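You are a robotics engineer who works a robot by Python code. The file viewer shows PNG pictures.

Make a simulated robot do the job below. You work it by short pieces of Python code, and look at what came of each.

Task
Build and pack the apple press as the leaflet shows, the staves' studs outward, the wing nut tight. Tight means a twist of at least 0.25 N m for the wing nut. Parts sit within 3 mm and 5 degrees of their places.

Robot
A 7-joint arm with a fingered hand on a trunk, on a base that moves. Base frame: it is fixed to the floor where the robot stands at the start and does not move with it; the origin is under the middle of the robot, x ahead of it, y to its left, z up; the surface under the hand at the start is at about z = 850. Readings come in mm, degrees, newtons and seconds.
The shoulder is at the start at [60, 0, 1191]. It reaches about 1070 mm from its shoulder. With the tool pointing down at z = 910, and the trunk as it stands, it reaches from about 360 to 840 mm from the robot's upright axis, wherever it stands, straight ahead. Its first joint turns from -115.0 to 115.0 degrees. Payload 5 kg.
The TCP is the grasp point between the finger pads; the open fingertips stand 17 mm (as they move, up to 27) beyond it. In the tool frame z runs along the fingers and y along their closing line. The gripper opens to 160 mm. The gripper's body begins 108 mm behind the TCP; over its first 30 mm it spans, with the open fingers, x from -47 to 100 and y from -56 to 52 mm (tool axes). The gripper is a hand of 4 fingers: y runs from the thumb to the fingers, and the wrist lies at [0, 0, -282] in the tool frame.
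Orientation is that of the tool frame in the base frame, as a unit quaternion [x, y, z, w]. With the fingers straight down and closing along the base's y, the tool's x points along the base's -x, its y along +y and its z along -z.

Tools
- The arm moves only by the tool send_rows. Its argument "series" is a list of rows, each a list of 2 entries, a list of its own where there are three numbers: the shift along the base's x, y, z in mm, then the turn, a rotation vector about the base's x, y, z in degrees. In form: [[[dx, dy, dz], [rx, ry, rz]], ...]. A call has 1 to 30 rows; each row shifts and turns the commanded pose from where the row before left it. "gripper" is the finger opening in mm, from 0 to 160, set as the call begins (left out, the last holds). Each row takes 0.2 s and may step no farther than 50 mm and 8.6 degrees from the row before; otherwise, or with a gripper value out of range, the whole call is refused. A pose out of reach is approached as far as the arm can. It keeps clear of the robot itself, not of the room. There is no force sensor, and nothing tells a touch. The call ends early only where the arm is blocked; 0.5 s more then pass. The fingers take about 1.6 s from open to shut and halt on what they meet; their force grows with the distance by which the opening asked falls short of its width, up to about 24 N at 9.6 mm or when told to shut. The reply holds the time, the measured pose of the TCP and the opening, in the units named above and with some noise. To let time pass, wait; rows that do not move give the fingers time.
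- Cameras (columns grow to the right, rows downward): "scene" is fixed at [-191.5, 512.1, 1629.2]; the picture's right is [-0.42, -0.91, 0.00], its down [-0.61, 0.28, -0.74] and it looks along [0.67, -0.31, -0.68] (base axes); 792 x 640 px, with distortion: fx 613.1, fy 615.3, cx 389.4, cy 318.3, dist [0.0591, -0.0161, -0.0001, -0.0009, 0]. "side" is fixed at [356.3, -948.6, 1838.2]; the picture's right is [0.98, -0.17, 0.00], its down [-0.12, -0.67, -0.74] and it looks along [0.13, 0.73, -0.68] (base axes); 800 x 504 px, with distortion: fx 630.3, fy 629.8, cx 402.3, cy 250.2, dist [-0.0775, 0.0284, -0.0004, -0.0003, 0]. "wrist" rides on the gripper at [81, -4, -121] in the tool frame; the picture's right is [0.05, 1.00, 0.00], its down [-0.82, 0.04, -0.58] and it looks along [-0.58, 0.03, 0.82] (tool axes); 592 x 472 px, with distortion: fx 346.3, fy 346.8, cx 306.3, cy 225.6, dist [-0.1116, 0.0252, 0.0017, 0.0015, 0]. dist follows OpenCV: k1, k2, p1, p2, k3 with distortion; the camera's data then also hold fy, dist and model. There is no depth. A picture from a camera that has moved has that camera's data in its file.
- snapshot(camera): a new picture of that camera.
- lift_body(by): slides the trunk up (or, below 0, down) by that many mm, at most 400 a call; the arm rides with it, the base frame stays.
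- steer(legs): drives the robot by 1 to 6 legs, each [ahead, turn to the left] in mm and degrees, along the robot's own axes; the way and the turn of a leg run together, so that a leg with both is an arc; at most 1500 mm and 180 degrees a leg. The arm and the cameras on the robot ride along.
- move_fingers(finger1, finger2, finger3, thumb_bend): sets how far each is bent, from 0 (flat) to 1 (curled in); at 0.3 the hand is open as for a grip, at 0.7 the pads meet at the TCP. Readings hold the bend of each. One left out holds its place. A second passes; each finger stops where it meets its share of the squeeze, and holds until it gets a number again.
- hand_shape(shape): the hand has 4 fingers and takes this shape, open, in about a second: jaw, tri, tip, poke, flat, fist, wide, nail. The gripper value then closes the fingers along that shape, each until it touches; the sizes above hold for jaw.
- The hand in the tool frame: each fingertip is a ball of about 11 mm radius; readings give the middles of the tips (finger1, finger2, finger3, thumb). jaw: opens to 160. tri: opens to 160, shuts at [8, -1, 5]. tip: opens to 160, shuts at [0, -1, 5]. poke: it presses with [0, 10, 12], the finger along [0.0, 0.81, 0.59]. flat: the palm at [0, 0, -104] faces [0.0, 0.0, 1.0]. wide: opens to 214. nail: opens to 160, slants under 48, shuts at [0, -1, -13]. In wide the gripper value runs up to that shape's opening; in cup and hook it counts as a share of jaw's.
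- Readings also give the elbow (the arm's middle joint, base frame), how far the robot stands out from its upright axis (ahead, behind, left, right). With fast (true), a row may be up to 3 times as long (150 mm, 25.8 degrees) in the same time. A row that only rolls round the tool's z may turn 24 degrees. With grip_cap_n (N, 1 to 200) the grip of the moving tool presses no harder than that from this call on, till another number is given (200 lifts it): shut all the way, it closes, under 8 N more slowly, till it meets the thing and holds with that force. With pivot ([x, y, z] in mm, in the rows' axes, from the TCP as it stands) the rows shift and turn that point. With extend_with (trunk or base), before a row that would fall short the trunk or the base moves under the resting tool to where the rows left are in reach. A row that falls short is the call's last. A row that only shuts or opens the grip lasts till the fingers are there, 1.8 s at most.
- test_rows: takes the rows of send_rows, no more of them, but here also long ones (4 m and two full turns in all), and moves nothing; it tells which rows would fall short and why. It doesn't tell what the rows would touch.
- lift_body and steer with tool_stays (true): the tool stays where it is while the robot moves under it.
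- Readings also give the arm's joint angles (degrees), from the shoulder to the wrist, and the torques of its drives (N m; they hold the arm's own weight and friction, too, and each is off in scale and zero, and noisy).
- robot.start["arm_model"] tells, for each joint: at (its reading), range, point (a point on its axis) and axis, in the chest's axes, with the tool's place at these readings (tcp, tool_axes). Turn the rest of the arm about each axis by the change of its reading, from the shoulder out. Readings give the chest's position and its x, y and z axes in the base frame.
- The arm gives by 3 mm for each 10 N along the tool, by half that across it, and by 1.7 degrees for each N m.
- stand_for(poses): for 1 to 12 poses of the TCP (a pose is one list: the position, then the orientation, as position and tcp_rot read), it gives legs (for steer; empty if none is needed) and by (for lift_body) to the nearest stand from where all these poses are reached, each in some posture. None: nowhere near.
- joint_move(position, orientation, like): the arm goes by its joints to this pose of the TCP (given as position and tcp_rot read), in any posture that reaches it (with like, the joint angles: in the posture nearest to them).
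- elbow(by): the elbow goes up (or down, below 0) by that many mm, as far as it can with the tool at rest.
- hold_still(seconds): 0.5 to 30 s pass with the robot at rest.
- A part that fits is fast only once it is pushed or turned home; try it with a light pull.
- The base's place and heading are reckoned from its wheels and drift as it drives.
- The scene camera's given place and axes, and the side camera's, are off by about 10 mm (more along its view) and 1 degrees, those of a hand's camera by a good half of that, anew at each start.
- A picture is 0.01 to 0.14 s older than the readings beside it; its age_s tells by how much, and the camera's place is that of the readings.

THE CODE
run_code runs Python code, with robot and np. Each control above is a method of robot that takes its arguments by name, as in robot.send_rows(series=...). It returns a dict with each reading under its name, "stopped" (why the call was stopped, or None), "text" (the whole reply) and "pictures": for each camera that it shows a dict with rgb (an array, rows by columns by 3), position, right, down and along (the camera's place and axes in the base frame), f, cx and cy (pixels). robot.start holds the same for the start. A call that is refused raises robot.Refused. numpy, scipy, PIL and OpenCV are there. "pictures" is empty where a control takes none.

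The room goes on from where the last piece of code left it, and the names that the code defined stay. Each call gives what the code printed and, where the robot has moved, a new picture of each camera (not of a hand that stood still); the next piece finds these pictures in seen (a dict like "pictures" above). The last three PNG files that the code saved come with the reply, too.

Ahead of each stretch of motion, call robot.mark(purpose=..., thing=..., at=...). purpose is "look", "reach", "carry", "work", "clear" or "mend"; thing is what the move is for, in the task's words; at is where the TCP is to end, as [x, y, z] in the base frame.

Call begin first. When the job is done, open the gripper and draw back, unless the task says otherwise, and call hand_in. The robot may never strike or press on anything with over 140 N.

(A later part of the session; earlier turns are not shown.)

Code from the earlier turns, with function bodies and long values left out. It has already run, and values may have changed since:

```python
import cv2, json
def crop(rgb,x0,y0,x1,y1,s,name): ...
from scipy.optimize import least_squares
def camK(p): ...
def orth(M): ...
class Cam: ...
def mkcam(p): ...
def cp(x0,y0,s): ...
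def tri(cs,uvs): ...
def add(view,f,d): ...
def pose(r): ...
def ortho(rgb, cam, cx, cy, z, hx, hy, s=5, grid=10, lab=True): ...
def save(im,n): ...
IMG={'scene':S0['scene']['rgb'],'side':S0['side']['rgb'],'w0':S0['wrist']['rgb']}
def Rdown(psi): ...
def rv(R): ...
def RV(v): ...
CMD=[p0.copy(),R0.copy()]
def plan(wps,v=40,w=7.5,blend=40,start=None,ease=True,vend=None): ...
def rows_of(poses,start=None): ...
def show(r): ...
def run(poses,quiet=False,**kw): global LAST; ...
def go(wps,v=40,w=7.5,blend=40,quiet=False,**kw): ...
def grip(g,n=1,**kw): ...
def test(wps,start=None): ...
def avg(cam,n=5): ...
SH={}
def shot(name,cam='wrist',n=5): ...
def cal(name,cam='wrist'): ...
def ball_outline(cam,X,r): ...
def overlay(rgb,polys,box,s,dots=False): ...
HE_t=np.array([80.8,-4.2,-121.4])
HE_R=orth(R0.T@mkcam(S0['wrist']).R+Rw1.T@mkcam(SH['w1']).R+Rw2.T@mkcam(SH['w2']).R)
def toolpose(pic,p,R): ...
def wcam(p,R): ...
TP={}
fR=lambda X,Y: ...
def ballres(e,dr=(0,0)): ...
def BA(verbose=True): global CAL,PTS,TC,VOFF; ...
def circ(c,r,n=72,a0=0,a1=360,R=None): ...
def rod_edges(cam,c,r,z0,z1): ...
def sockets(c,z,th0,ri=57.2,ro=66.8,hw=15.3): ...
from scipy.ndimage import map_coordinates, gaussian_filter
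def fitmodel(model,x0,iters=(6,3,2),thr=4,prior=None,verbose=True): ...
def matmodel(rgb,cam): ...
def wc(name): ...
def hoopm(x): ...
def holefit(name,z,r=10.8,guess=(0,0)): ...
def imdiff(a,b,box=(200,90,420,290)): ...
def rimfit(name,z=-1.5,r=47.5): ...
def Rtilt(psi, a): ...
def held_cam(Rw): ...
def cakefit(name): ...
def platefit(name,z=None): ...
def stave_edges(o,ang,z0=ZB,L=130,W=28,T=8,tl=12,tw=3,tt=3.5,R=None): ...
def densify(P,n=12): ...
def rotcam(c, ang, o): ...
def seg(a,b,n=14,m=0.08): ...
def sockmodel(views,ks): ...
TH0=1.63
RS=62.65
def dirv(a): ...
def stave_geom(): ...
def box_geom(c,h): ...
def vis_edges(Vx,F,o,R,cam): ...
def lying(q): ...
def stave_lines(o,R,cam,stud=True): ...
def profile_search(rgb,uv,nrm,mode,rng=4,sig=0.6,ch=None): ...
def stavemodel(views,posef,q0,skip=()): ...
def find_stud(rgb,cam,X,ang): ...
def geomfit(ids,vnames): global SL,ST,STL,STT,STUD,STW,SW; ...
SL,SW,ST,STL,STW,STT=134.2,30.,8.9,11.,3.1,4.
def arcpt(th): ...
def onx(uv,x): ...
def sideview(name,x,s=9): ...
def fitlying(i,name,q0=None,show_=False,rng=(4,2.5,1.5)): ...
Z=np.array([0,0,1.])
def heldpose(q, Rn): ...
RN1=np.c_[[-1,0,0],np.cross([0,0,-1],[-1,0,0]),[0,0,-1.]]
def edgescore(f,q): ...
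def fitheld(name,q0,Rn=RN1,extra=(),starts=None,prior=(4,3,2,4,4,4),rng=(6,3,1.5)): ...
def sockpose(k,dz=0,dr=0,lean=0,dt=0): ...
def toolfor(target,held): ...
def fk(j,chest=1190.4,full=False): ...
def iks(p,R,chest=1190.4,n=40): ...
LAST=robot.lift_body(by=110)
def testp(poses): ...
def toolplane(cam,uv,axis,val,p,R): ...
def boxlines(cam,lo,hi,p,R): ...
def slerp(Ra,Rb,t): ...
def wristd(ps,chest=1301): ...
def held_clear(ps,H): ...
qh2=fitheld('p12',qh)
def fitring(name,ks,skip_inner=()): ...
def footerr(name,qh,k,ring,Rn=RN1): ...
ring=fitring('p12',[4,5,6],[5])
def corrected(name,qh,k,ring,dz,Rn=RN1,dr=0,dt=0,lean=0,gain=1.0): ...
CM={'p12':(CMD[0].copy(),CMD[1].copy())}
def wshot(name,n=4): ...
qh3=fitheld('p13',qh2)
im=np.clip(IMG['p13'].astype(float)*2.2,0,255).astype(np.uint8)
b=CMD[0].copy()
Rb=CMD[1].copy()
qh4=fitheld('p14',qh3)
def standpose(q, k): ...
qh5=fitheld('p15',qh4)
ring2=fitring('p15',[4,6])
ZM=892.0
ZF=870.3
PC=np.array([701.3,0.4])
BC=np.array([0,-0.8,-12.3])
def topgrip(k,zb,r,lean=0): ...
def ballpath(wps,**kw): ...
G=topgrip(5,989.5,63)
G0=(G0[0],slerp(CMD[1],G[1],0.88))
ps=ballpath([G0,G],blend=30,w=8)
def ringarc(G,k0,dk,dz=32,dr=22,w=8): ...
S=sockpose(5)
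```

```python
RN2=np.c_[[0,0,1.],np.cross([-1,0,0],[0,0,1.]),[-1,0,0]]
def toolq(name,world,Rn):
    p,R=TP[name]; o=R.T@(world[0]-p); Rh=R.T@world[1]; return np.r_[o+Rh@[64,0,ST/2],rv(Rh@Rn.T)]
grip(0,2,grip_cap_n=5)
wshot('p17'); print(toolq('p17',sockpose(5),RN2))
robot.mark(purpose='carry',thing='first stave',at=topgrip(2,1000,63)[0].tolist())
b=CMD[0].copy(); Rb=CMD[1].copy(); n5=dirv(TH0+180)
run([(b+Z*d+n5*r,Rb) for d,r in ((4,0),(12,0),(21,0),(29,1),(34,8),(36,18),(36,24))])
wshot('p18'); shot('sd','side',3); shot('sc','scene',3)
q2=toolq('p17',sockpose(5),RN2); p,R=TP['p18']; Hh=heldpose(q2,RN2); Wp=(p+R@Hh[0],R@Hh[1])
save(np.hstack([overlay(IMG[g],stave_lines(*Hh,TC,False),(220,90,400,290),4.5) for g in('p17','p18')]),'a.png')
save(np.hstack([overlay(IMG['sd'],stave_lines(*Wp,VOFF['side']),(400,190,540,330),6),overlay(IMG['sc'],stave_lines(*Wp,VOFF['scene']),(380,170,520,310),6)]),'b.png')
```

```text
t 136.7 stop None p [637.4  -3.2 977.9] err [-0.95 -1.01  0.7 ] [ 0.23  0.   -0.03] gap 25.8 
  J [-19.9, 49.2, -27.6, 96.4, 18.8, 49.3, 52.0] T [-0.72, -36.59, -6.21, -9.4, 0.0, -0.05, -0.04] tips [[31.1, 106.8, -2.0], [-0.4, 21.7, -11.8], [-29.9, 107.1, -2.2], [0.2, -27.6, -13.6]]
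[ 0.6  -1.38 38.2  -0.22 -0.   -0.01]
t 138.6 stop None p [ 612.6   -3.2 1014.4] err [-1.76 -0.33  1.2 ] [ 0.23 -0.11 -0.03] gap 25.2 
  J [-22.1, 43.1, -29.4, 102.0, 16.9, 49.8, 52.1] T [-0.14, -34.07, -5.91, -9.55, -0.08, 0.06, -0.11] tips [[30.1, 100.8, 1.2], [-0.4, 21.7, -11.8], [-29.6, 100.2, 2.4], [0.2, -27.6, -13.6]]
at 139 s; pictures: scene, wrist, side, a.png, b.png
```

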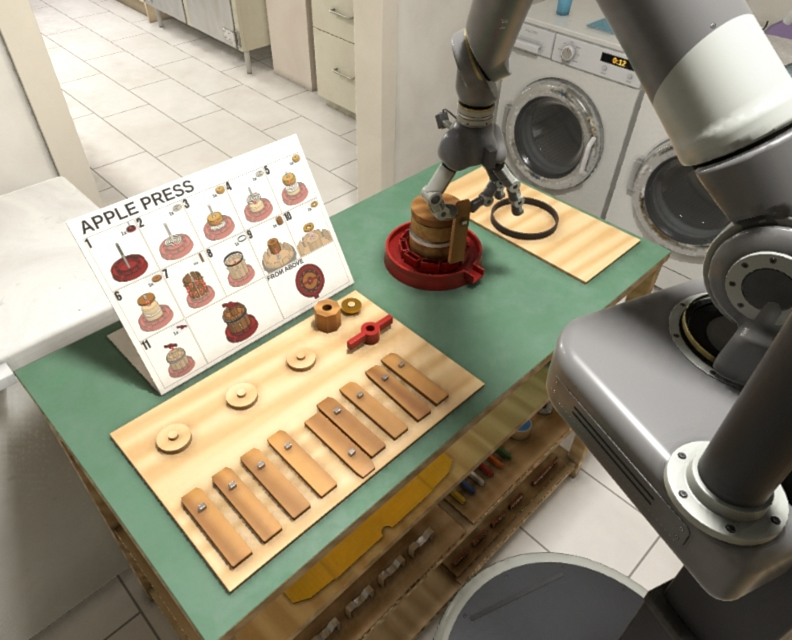

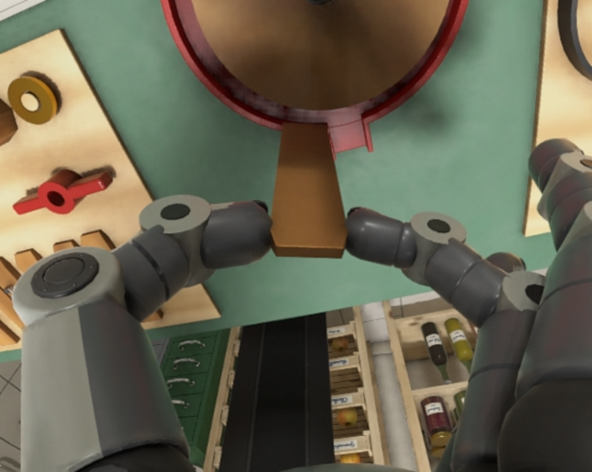

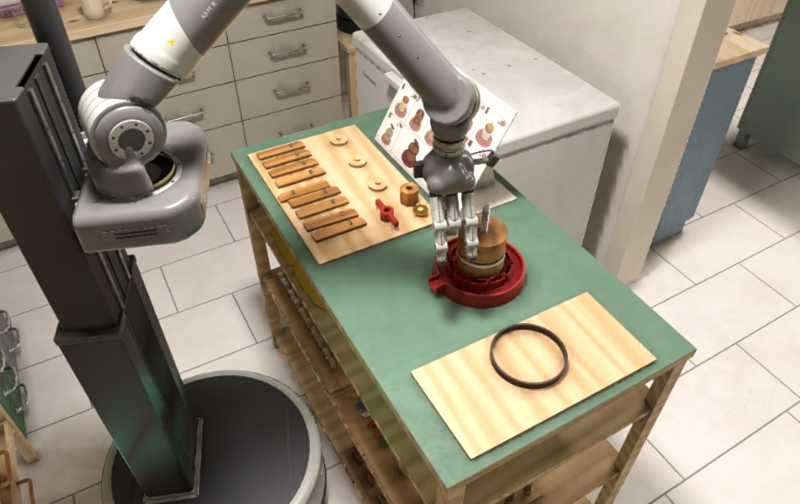

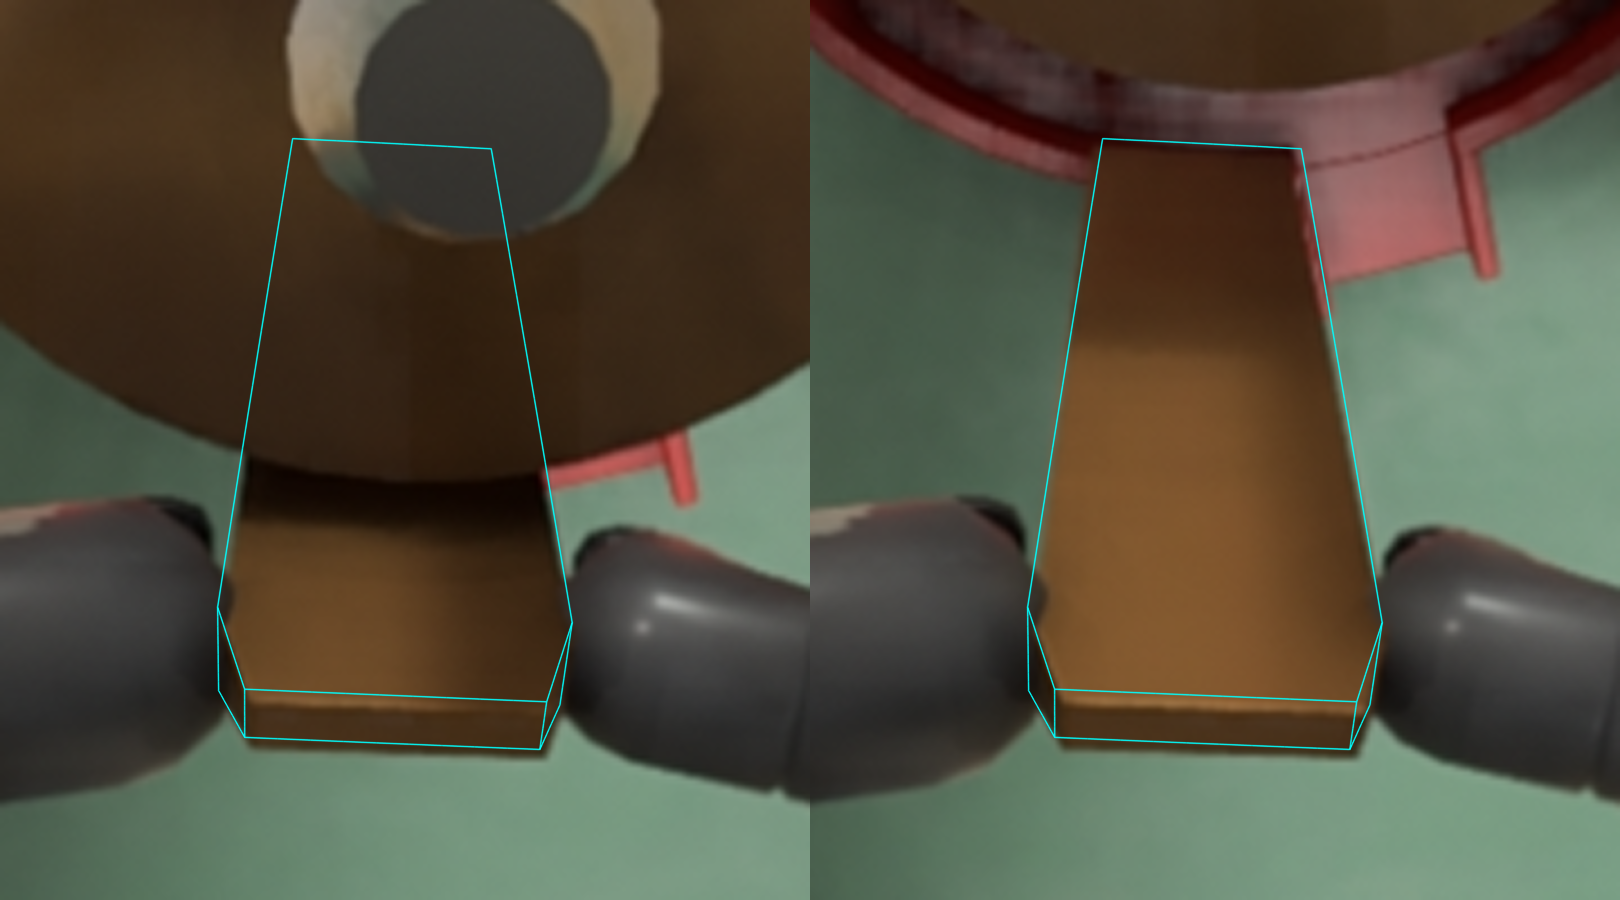

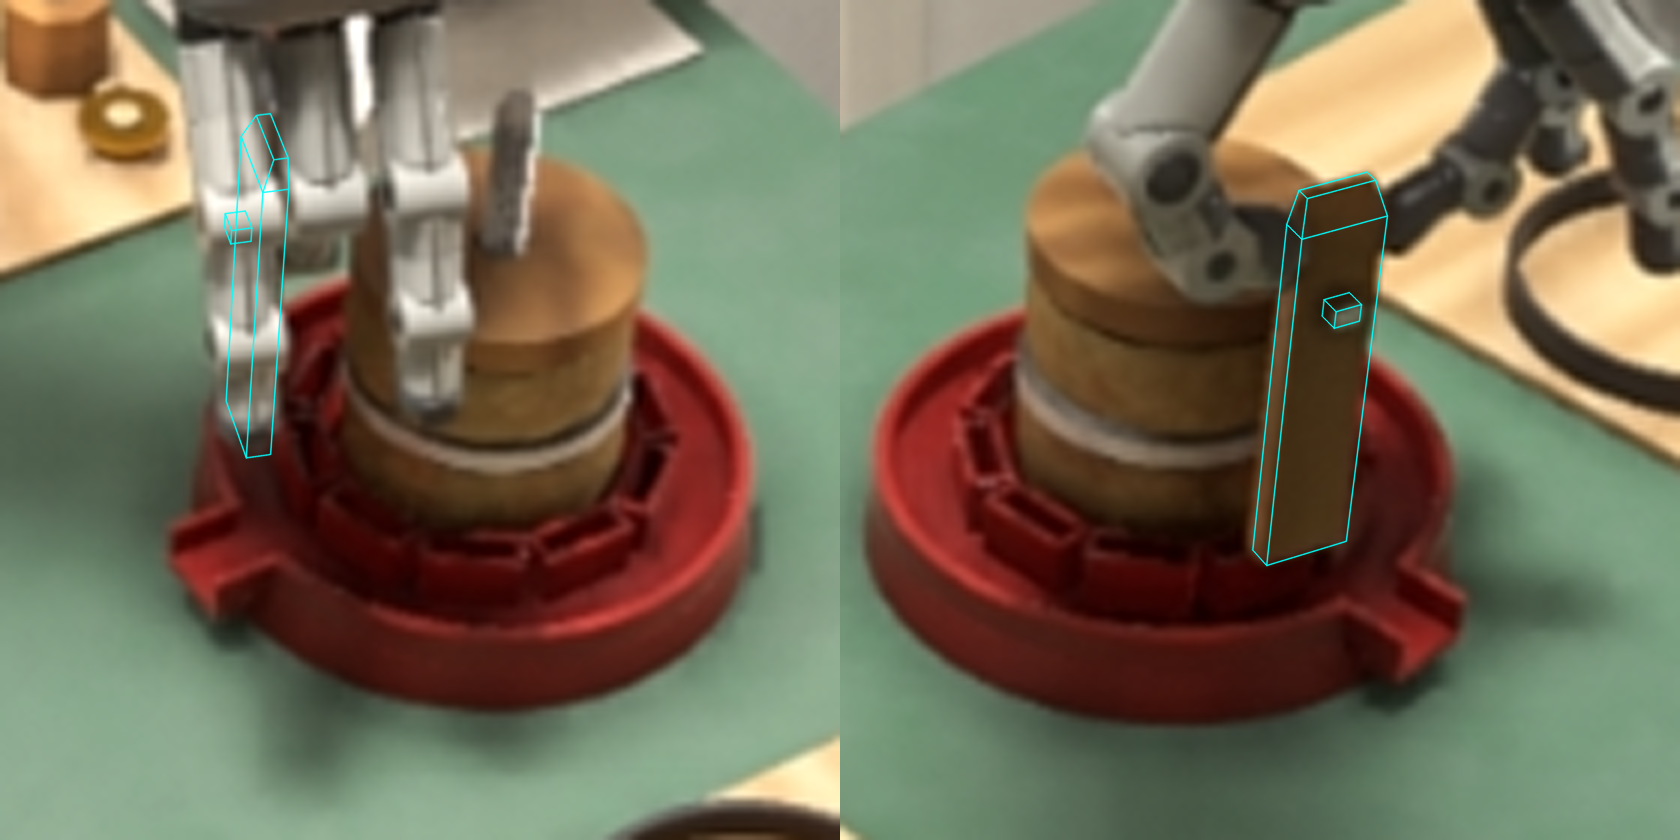

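```python
def heldmodel2(name,q0):
    Vx,F=stave_geom(); ed=[(0,1),(6,7),(2,3),(4,5),(3,4),(1,2),(0,5),(0,6),(1,7)]
    def f(q):
        o,R=heldpose(q,RN2); W=o+Vx@R.T; out=[]
        for a,b in ed:
            if (a,b) in((1,2),(0,5),(0,6),(1,7)): continue
            P=seg(W[a],W[b],24,.02)[4:] if (a,b)==(2,3) else seg(W[b],W[a],24,.02)[4:] if (a,b)==(4,5) else seg(W[a],W[b],10,.1)
            out.append((IMG[name],TC,P,'edge'))
        out.append((IMG[name],TC,seg(W[0],W[6],3,.2),'edge')); out.append((IMG[name],TC,seg(W[1],W[7],3,.2),'edge'))
        return out
    return f
def fitheld2(name,q0):
    q=fitmodel(heldmodel2(name,q0),q0,iters=(4,2.5,1.5),thr=2,prior=[1.5,1.5,.3,2,2,1.5],verbose=False)
    o,R=heldpose(q,RN2); print('held2',name,q,'foot',o+R@[SL,0,ST/2],'top',o+R@[0,0,ST/2]); return q
qv=fitheld2('p18',q2)
# rim and sockets together in the clean views
for v,ks in (('w7',[0,1,2,3,4,5,6,7,9]),('w9',[2,3,4]),('w11',[2,3,4]),('w4',[1,2,3,4,5])):
    c=wc(v); ring=fitring(v,ks)
    x=fitmodel(lambda x:[(IMG[v],c,circ([x[0],x[1],885+ring[2]-ZM],x[2],50,a0,a1),'edge') for a0,a1 in((-5,85),(135,185),(225,260),(310,340))],[*ring[:2],97.5],iters=(4,2,1.5),thr=4)
    print('   rim-ring',x[:2]-ring[:2])
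save(np.hstack([ortho(IMG['p12'],rotcam(wc('p12'),180,[*PC,0]),85,25,z,30,40,8,5) for z in(882,886)]),'a.png')
save(np.hstack([ortho(IMG['w7'],rotcam(wc('w7'),180,[700.9,0.4,0]),85,-35,z,30,40,8,5) for z in(882,886)]),'b.png')
```

```text
held2 p18 [-0.58 -1.66 38.98  0.54  0.6  -0.08] foot [  0.15  -2.33 109.17] top [ -1.25  -1.06 -25.02]
fit [700.75   0.7  891.59] n 253 med 0.22
fit [700.46   1.04  98.66] n 143 med 0.08
   rim-ring [-0.28  0.35]
fit [701.16  -0.09 891.28] n 84 med 0.41
fit [700.86   0.23  98.49] n 145 med 0.08
   rim-ring [-0.29  0.32]
fit [700.8    0.23 891.51] n 81 med 0.4
fit [700.54   0.66  98.42] n 148 med 0.09
   rim-ring [-0.26  0.43]
fit [700.89  -0.12 891.86] n 140 med 0.3
fit [700.74  -0.44  94.34] n 87 med 0.18
   rim-ring [-0.15 -0.32]
at 139 s; pictures: a.png, b.png
```

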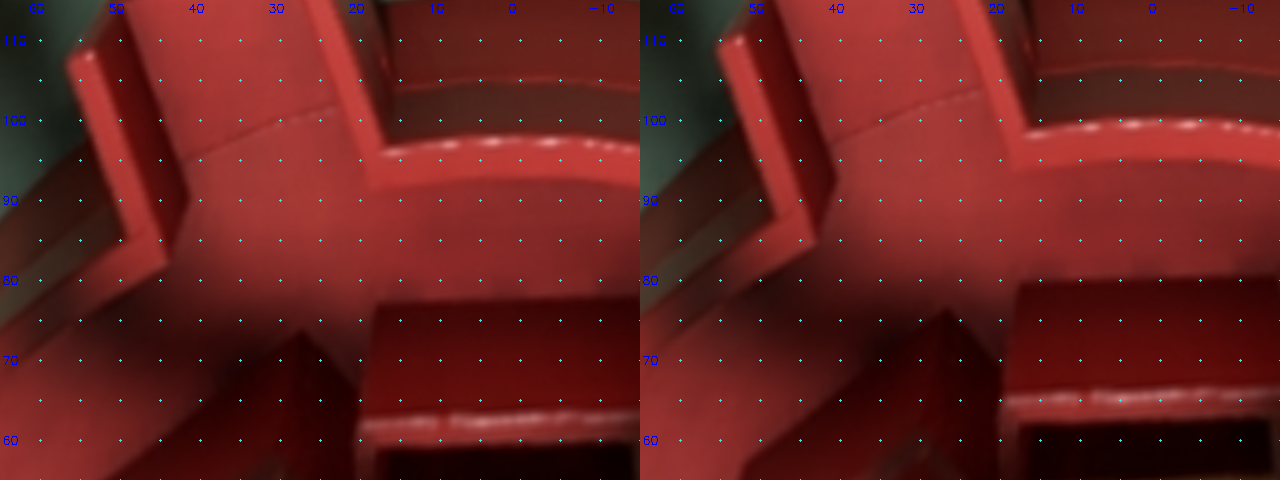

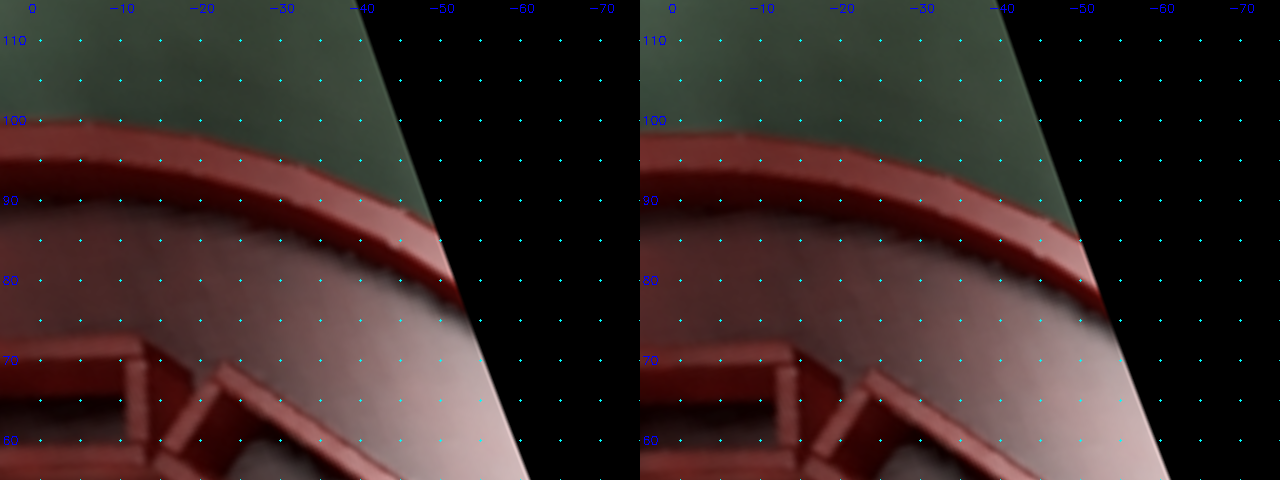

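```python
def fitrim(name,x0=None,verbose=True,cam=None):
    c=cam or wc(name); rgb=IMG[name]; x=np.array(x0 if x0 is not None else [*PC,ZM]); G=cv2.GaussianBlur(rgb,(0,0),0.7).astype(float)
    ang=np.r_[np.arange(-135,185,1.5)]
    def pts(x,r=99.1): return np.c_[x[0]+r*np.cos(np.radians(ang)),x[1]+r*np.sin(np.radians(ang)),np.full(len(ang),x[2]-8)]
    def col(uv): return np.stack([map_coordinates(G[...,k],[uv[:,1],uv[:,0]],order=1,mode='constant') for k in range(3)],1)
    for rg in(4,2,1.5):
        uv=c.proj(pts(x)); n=c.proj(pts(x,100.1))-uv; n/=np.linalg.norm(n,axis=1)[:,None]
        m,qv,ok=profile_search(rgb,uv,n,'up',rg,ch=[-1,1,0])
        a=col(m-2.2*n); b=col(m+2.5*n)
        ok&=(a[:,0]>1.35*a[:,1])&(b[:,1]>1.08*b[:,0])&(qv>3)&(((pts(x)-c.t)@c.R[:,2])>20)
        s=least_squares(lambda y:np.r_[((c.proj(pts(y))-m)*n).sum(1)[ok],(y-[*PC,ZM])*0.3],x,loss='cauchy',f_scale=0.4); x=s.x
    if verbose: print('rim',x,'n',ok.sum(),'med',np.median(np.abs(s.fun)).round(2))
    return x
def fittip(name):
    c=wc(name); return fitmodel(lambda x:[(IMG[name],c,circ([x[0],x[1],x[2]],4.45,48),'edge')],[*PC,1042.5],iters=(10,5,3),thr=2,prior=[3,3,3])
for v in('w7','p16','p17','p18'): fitrim(v)
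for v in('p16','p17'): fittip(v)
def arc_to(k0,dk,r_extra=0):
    c=np.array([*PC,0]); N=int(abs(dk)*4); p,R=CMD
    return [(c+RV([0,0,36*dk*i/N])@(p-c),RV([0,0,36*dk*i/N])@R) for i in range(1,N+1)]
go(arc_to(5,-3),w=8.2,blend=8)
wshot('p19'); qv=fitheld2('p19',qv); ring=fitrim('p19'); footerr('p19',qv,2,ring,RN2)
save(overlay(IMG['p19'],stave_lines(*heldpose(qv,RN2),TC,False)+[wc('p19').proj(circ([ring[0],ring[1],ring[2]-8],99.1))],(140,0,500,290),4),'a.png')
```

```text
rim [700.64   0.71 891.96] n 122 med 0.1
rim [700.35   0.46 892.16] n 56 med 0.12
rim [700.18   0.57 892.06] n 56 med 0.13
rim [700.2    0.04 891.87] n 78 med 0.1
fit [ 702.6     0.7  1048.56] n 49 med 0.29
fit [ 702.56    1.03 1048.48] n 48 med 0.4
t 142.1 stop None p [ 723.9   83.3 1014.1] err [-1.15 -0.8   0.9 ] [ 0.07 -0.09  0.27] gap 25.2 
  J [-37.0, 66.5, -54.5, 74.6, 32.9, 77.8, 151.9] T [-0.76, -40.92, -10.64, -7.6, 0.1, -0.06, -0.19] tips [[30.1, 100.8, 1.2], [-0.4, 21.7, -11.8], [-29.6, 100.2, 2.4], [0.2, -27.6, -13.6]]
held2 p19 [-0.47 -1.79 38.12  0.76 -0.06 -0.  ] foot [ -0.55  -2.73 108.31] top [ -0.41  -0.94 -25.88]
rim [700.84   1.65 892.37] n 98 med 0.1
foot: radial 22.79 tangent -1.81 above mouth 13.48 | lean out -0.11 side -0.84 yaw 0.30
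at 142 s; pictures: scene, wrist, side, a.png
```

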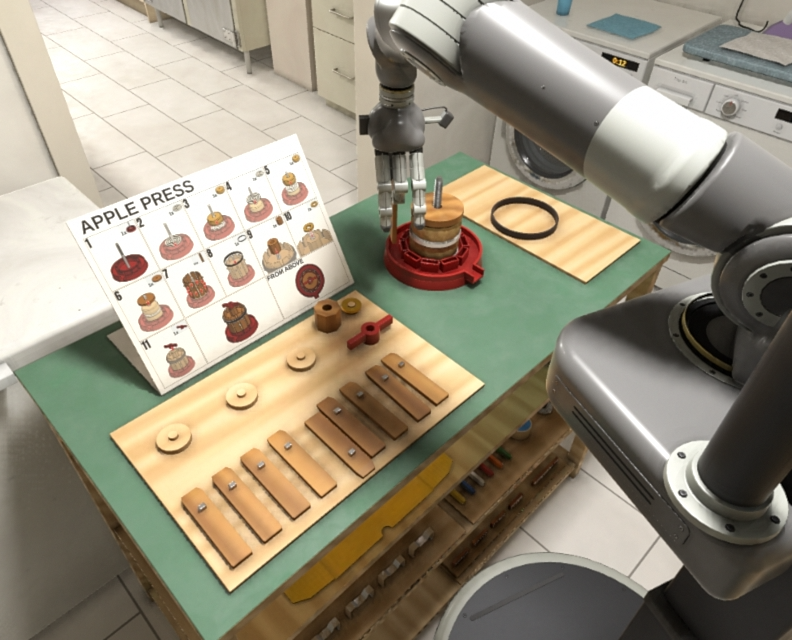

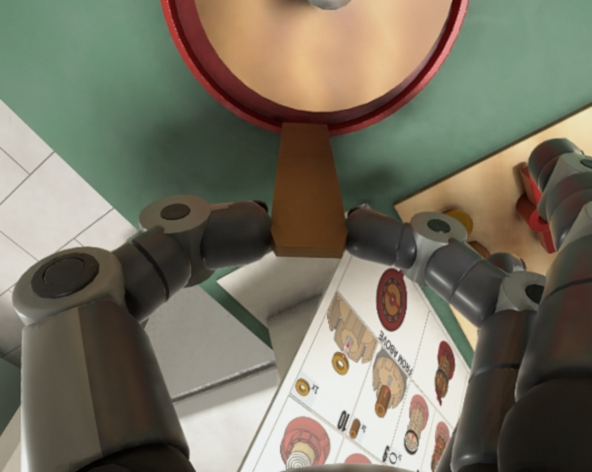

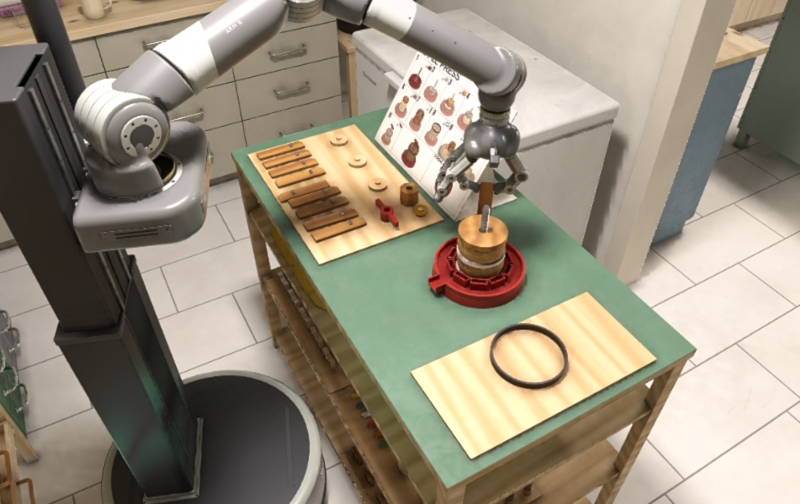

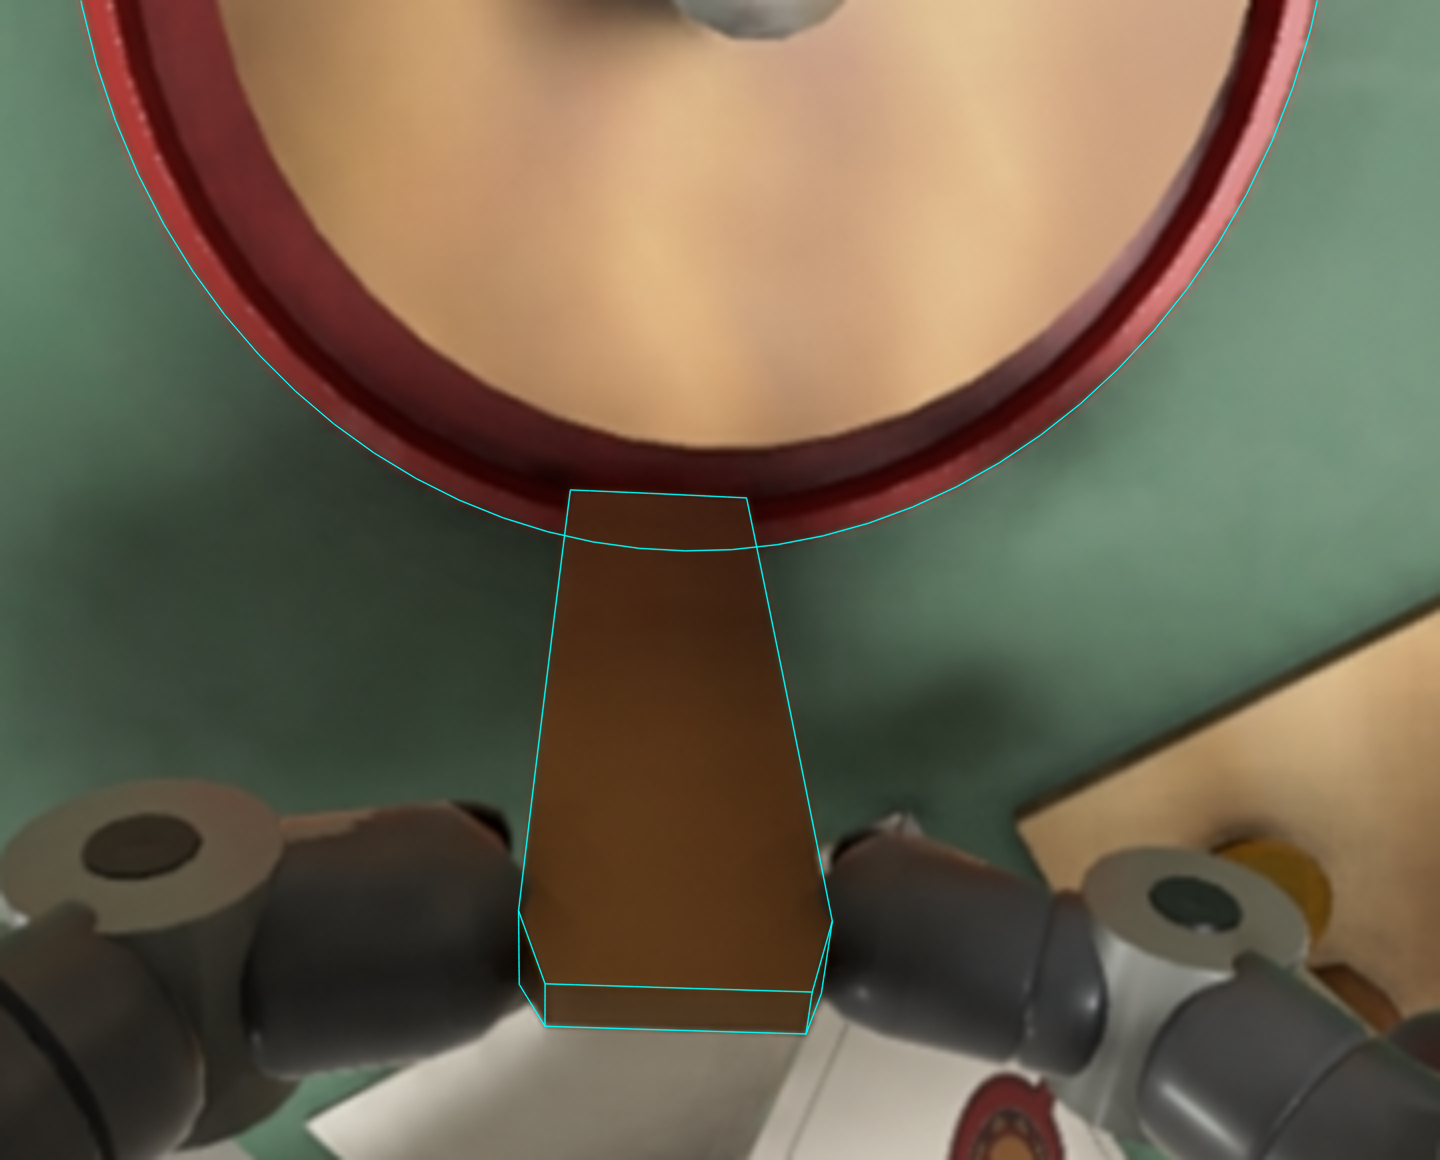

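```python
def cpath(name,qh,k,ring,steps,Rn,lean=0):
    return [corrected(name,qh,k,ring,dz,Rn,dr=dr,lean=lean) for dz,dr in steps]
run(cpath('p19',qv,2,ring,[(34,16),(31,7),(28,1.5),(25.5,0),(25,0)],RN2))
wshot('p20'); ring=fitrim('p20'); footerr('p20',qv,2,ring,RN2)
shot('sc','scene',3); p,R=TP['p20']; Hh=heldpose(qv,RN2); Wp=(p+R@Hh[0],R@Hh[1])
save(np.hstack([overlay(IMG['p20'],stave_lines(*Hh,TC,False)+[wc('p20').proj(circ([ring[0],ring[1],ring[2]-8],99.1))],(140,0,500,290),3),overlay(IMG['sc'],stave_lines(*Wp,VOFF['scene']),(360,160,470,305),6)]),'a.png')
```

```text
t 143.3 stop None p [ 718.3   61.8 1003.7] err [-0.17 -0.71  0.65] [ 0.22 -0.15  0.41] gap 25.2 
  J [-35.2, 66.7, -53.8, 75.9, 33.5, 77.0, 149.9] T [-0.48, -39.46, -11.46, -7.43, -0.01, -0.08, -0.16] tips [[30.1, 100.8, 1.2], [-0.4, 21.7, -11.8], [-29.6, 100.2, 2.4], [0.2, -27.6, -13.6]]
rim [701.6    1.56 892.16] n 112 med 0.09
foot: radial 0.90 tangent -0.11 above mouth 3.50 | lean out -0.18 side -0.05 yaw 0.05
at 143 s; pictures: scene, wrist, side, a.png
```

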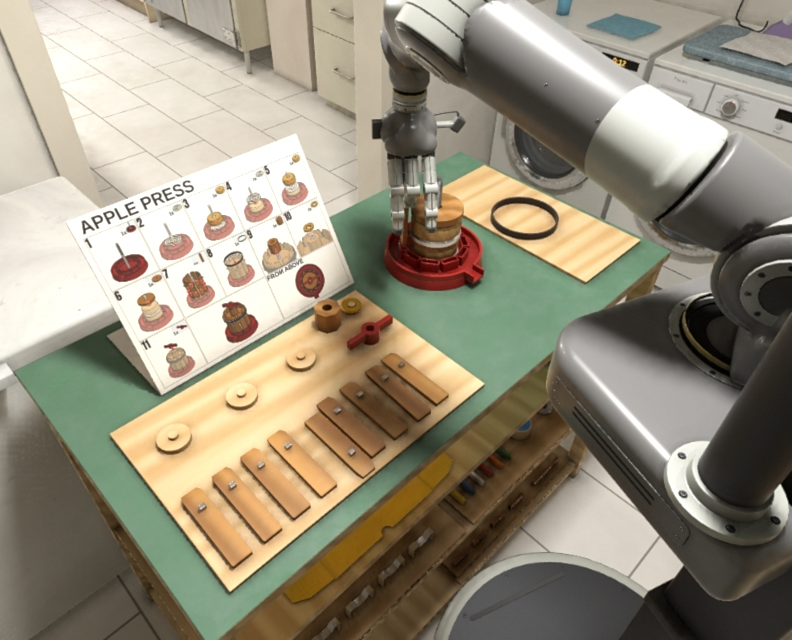

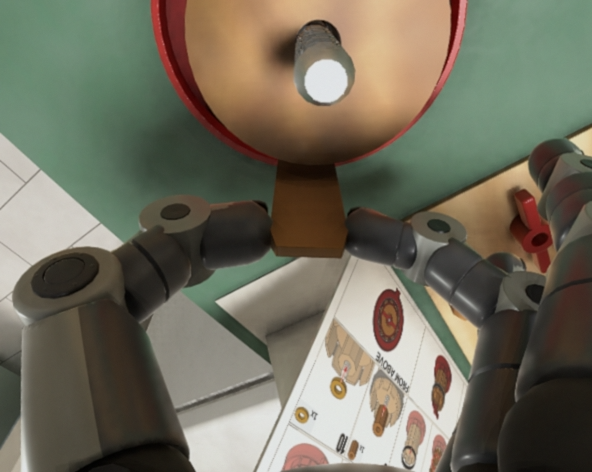

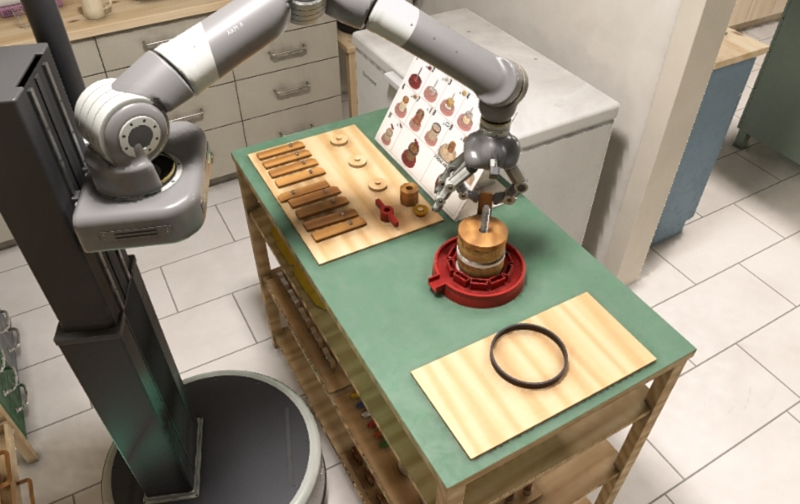

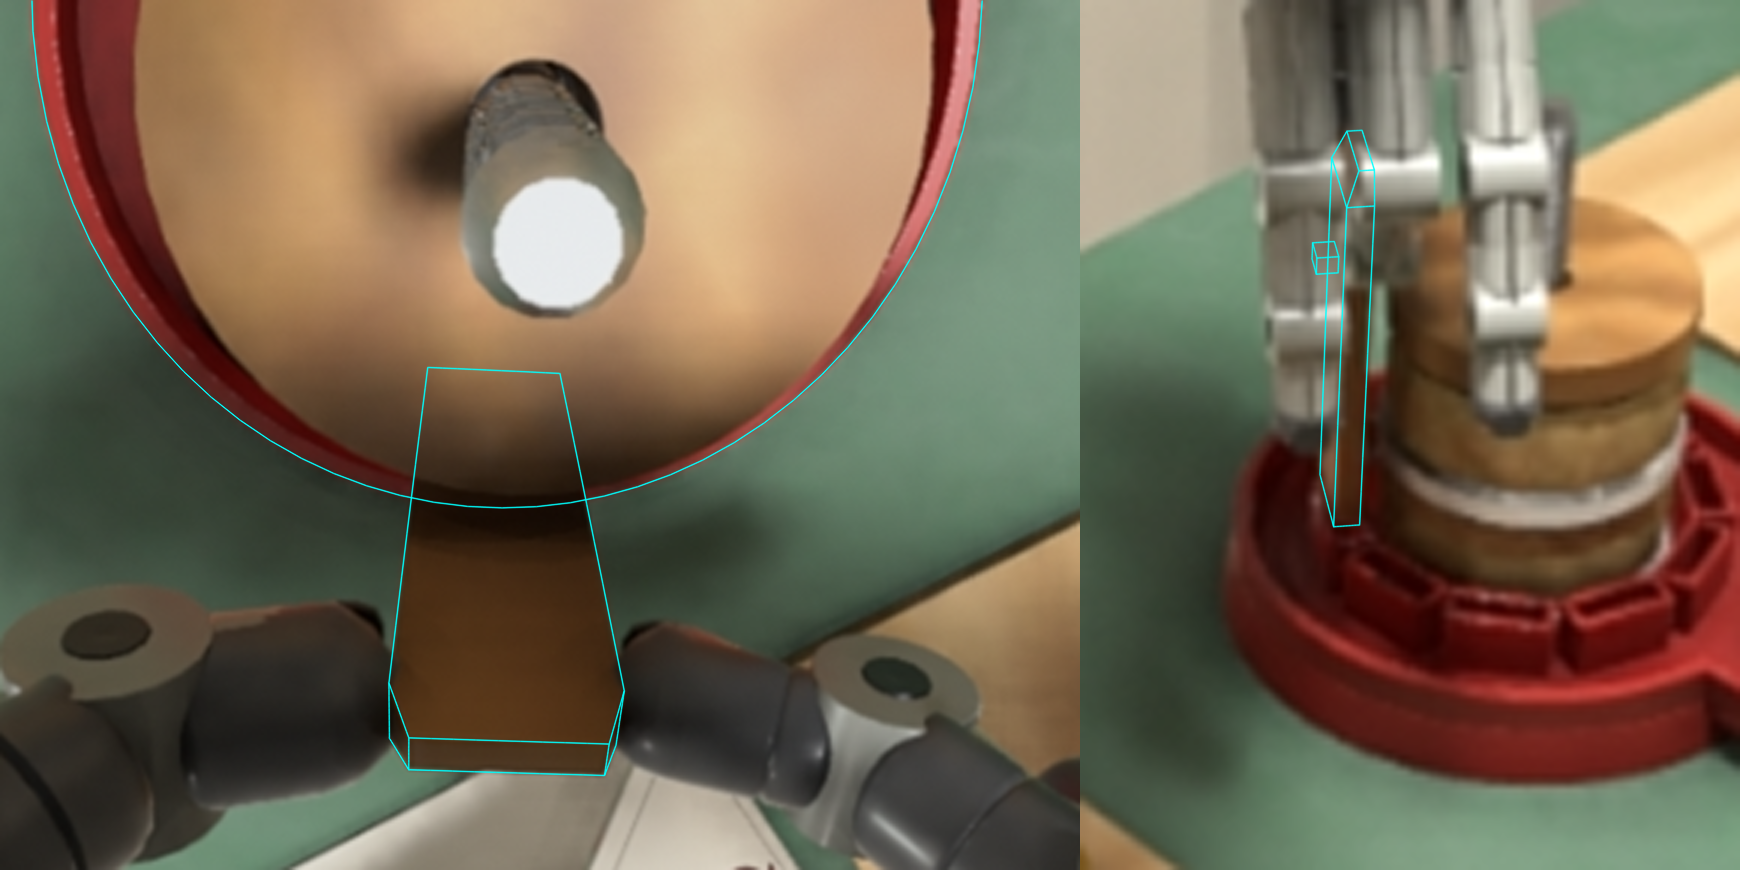

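```python
def topshift(a,b,q):
    """shift of the held stave's top edge (px, down is +) between two wrist pictures"""
    Vx,F=stave_geom(); o,R=heldpose(q,RN2); W=o+Vx@R.T; uv=TC.proj(seg(W[6],W[7],12,.15)); n=np.tile([0,1.],(12,1)); out=[]
    for g in(a,b):
        m,qq,ok=profile_search(IMG[g],uv,n,'edge',9); out.append(np.median(m[:,1]-uv[:,1]))
    print('top edge px',np.round(out,2)); return out[1]-out[0]
run(cpath('p20',qv,2,ring,[(24,0),(22,0),(19.5,0),(17,0)],RN2))
wshot('p21'); d=topshift('p20','p21',qv)
if abs(d)<1.2:
    run(cpath('p20',qv,2,ring,[(12,0),(6,0),(2.5,0),(1.5,0)],RN2))
    wshot('p22'); d=topshift('p20','p22',qv)
shot('sc','scene',3); p,R=pose(LAST); Wp=(p+R@Hh[0],R@Hh[1])
save(overlay(IMG['sc'],stave_lines(*Wp,VOFF['scene']),(360,160,470,305),6),'a.png')
```

```text
t 144.6 stop None p [716.7  61.2 995.8] err [-1.6  -0.77  0.95] [-0.18 -0.09 -0.43] gap 25.4 
  J [-35.4, 67.5, -53.8, 75.7, 33.8, 76.6, 150.7] T [-0.48, -39.46, -10.38, -7.02, -0.1, 0.08, -0.03] tips [[29.9, 100.0, 2.2], [-0.1, 19.5, -11.9], [-29.6, 100.2, 2.4], [0.1, -27.0, -13.4]]
top edge px [-0.05  5.55]
at 145 s; pictures: scene, wrist, side, a.png
```

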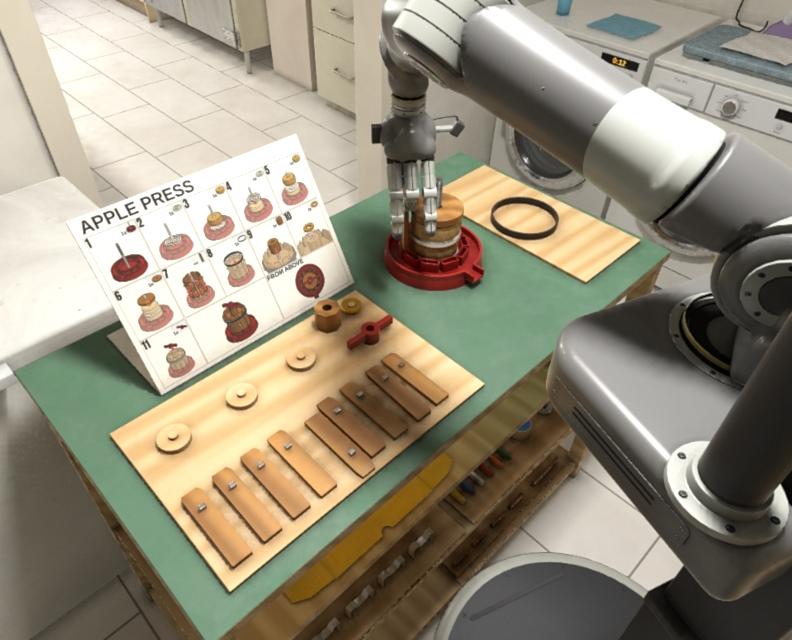

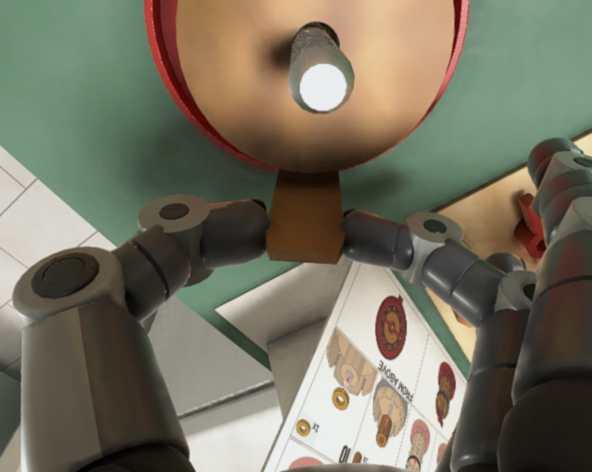

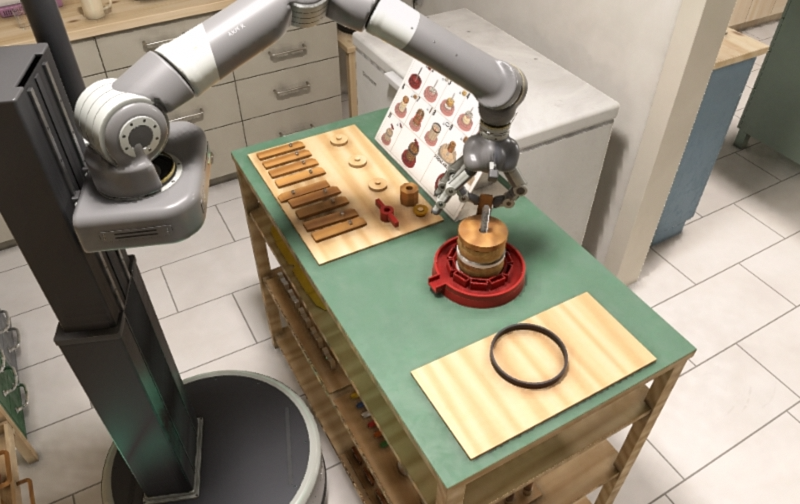

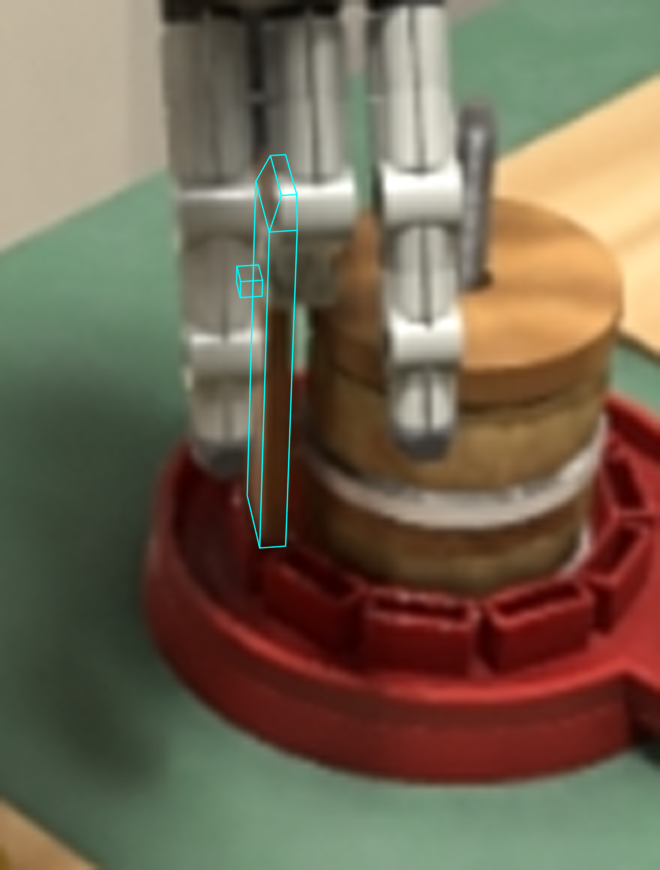

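```python
ring1=fitrim('p21'); footerr('p21',qv,2,ring1,RN2)
def topmodel(name,amax=38):
    Vx,F=stave_geom()
    def f(q):
        o,R=heldpose(q,RN2); W=o+Vx@R.T; L=lambda a,w,n:o+R@[a,w,n]
        return [(IMG[name],TC,P,'edge') for P in [seg(W[6],W[7],12,.1),seg(W[0],W[1],12,.1),seg(L(24,15,0),L(amax,15,0),10,0),seg(L(24,-15,0),L(amax,-15,0),10,0),seg(W[0],W[6],4,.2),seg(W[1],W[7],4,.2)]]
    return f
q1=qv+[0,0.8,-3,-2.2,0,0]
q1=fitmodel(topmodel('p21',48),q1,iters=(4,2.5,1.5),thr=1.5,prior=[2,4,3,4,.3,2]); footerr('p21',q1,2,ring1,RN2)
br=lambda g,k=1.8:np.clip(IMG[g].astype(float)*k,0,255).astype(np.uint8)
save(np.hstack([overlay(br(g),stave_lines(*heldpose(q,RN2),TC,False),(240,140,380,280),6) for g,q in(('p20',qv),('p21',q1))]),'a.png')
for g in('p19','p20','p21'):
    c=mkcam(SH[g]); R2=c.R@HE_R.T; print(g,'cam-derived',c.t-R2@HE_t-CM[g][0],rv(R2@CM[g][1].T))
```

```text
rim [700.56   1.22 891.65] n 110 med 0.11
foot: radial -0.33 tangent 0.42 above mouth -4.34 | lean out 0.37 side 0.06 yaw -0.65
fit [-0.8  -0.57 35.6  -2.18  0.03  0.68] n 53 med 0.09
foot: radial -0.02 tangent 5.21 above mouth -1.71 | lean out 0.44 side 3.01 yaw -1.34
p19 cam-derived [-1.49 -0.82  1.  ] [-0.02 -0.08  0.33]
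p20 cam-derived [-0.61 -0.    1.25] [ 0.16 -0.22  0.29]
p21 cam-derived [-1.63  0.28  0.65] [-0.11  0.05 -0.16]
at 145 s; pictures: a.png
```

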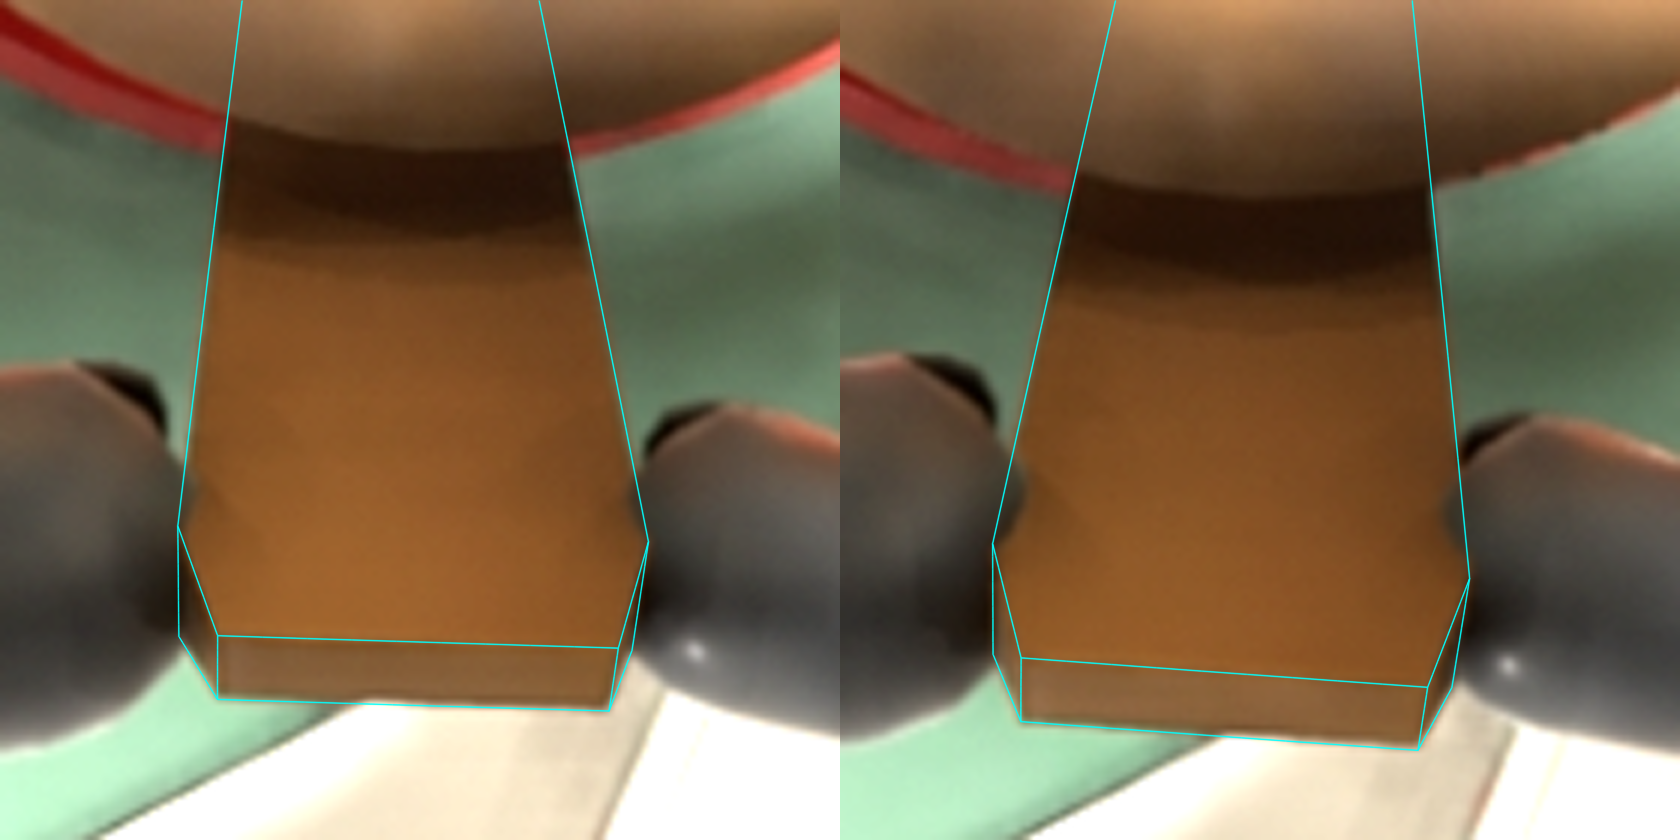

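```python
def corrected(name,qh,k,ring,dz,Rn=RN1,dr=0,dt=0,lean=0,side=0):
    p,R=TP[name]; n=dirv(TH0+36*k); t=np.cross([0,0,1.],n); a=np.array([0,0,-1.])
    Rs=RV(t*lean+n*side)@np.c_[a,np.cross(n,a),n]
    foot=np.array([ring[0],ring[1],ring[2]-ZM+ZF+dz])+n*(RS+dr)+t*dt
    pt,Rt=toolfor((foot-Rs@[SL,0,ST/2],Rs),heldpose(qh,Rn)); c0=CM[name]
    return c0[0]+(pt-p), (Rt@R.T)@c0[1]
robot.mark(purpose='mend',thing='first stave',at=(CMD[0]-[0,0,16]).tolist())
run([corrected('p21',q1,2,ring1,dz,RN2,0,dt,0.4,sd_) for dz,dt,sd_ in [(21.3,5.2,3),(21.3,2.5,3),(21.2,0,3),(20.5,-1.3,3),(18.5,-1.2,2.6),(15.5,-0.5,2)]])
wshot('p22'); ring2=fitrim('p22')
q2=fitmodel(topmodel('p22',42),q1,iters=(6,2.5,1.5),thr=1.5,prior=[2,4,3,4,.3,2]); footerr('p22',q2,2,ring2,RN2)
save(np.hstack([overlay(br(g),stave_lines(*heldpose(q,RN2),TC,False),(240,140,380,280),6) for g,q in(('p21',q1),('p22',q2))]),'a.png')
```

```text
t 146.0 stop None p [722.1  61.4 991.4] err [0.11 0.55 0.99] [-0.18 -0.14 -0.14] gap 21.2 
  J [-35.4, 67.7, -53.4, 76.0, 34.9, 74.6, 149.7] T [-0.36, -41.2, -11.77, -7.38, -0.07, -0.12, -0.08] tips [[29.9, 100.0, 2.2], [0.3, 20.6, -12.2], [-29.6, 100.2, 2.4], [-0.3, -25.6, -12.6]]
rim [701.75   1.04 892.92] n 75 med 0.11
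fit [ 1.24  0.15 39.03 -3.11  3.9  -1.59] n 50 med 0.16
foot: radial -6.12 tangent 1.26 above mouth -10.23 | lean out 4.26 side 2.80 yaw 2.43
at 146 s; pictures: scene, wrist, side, a.png
```

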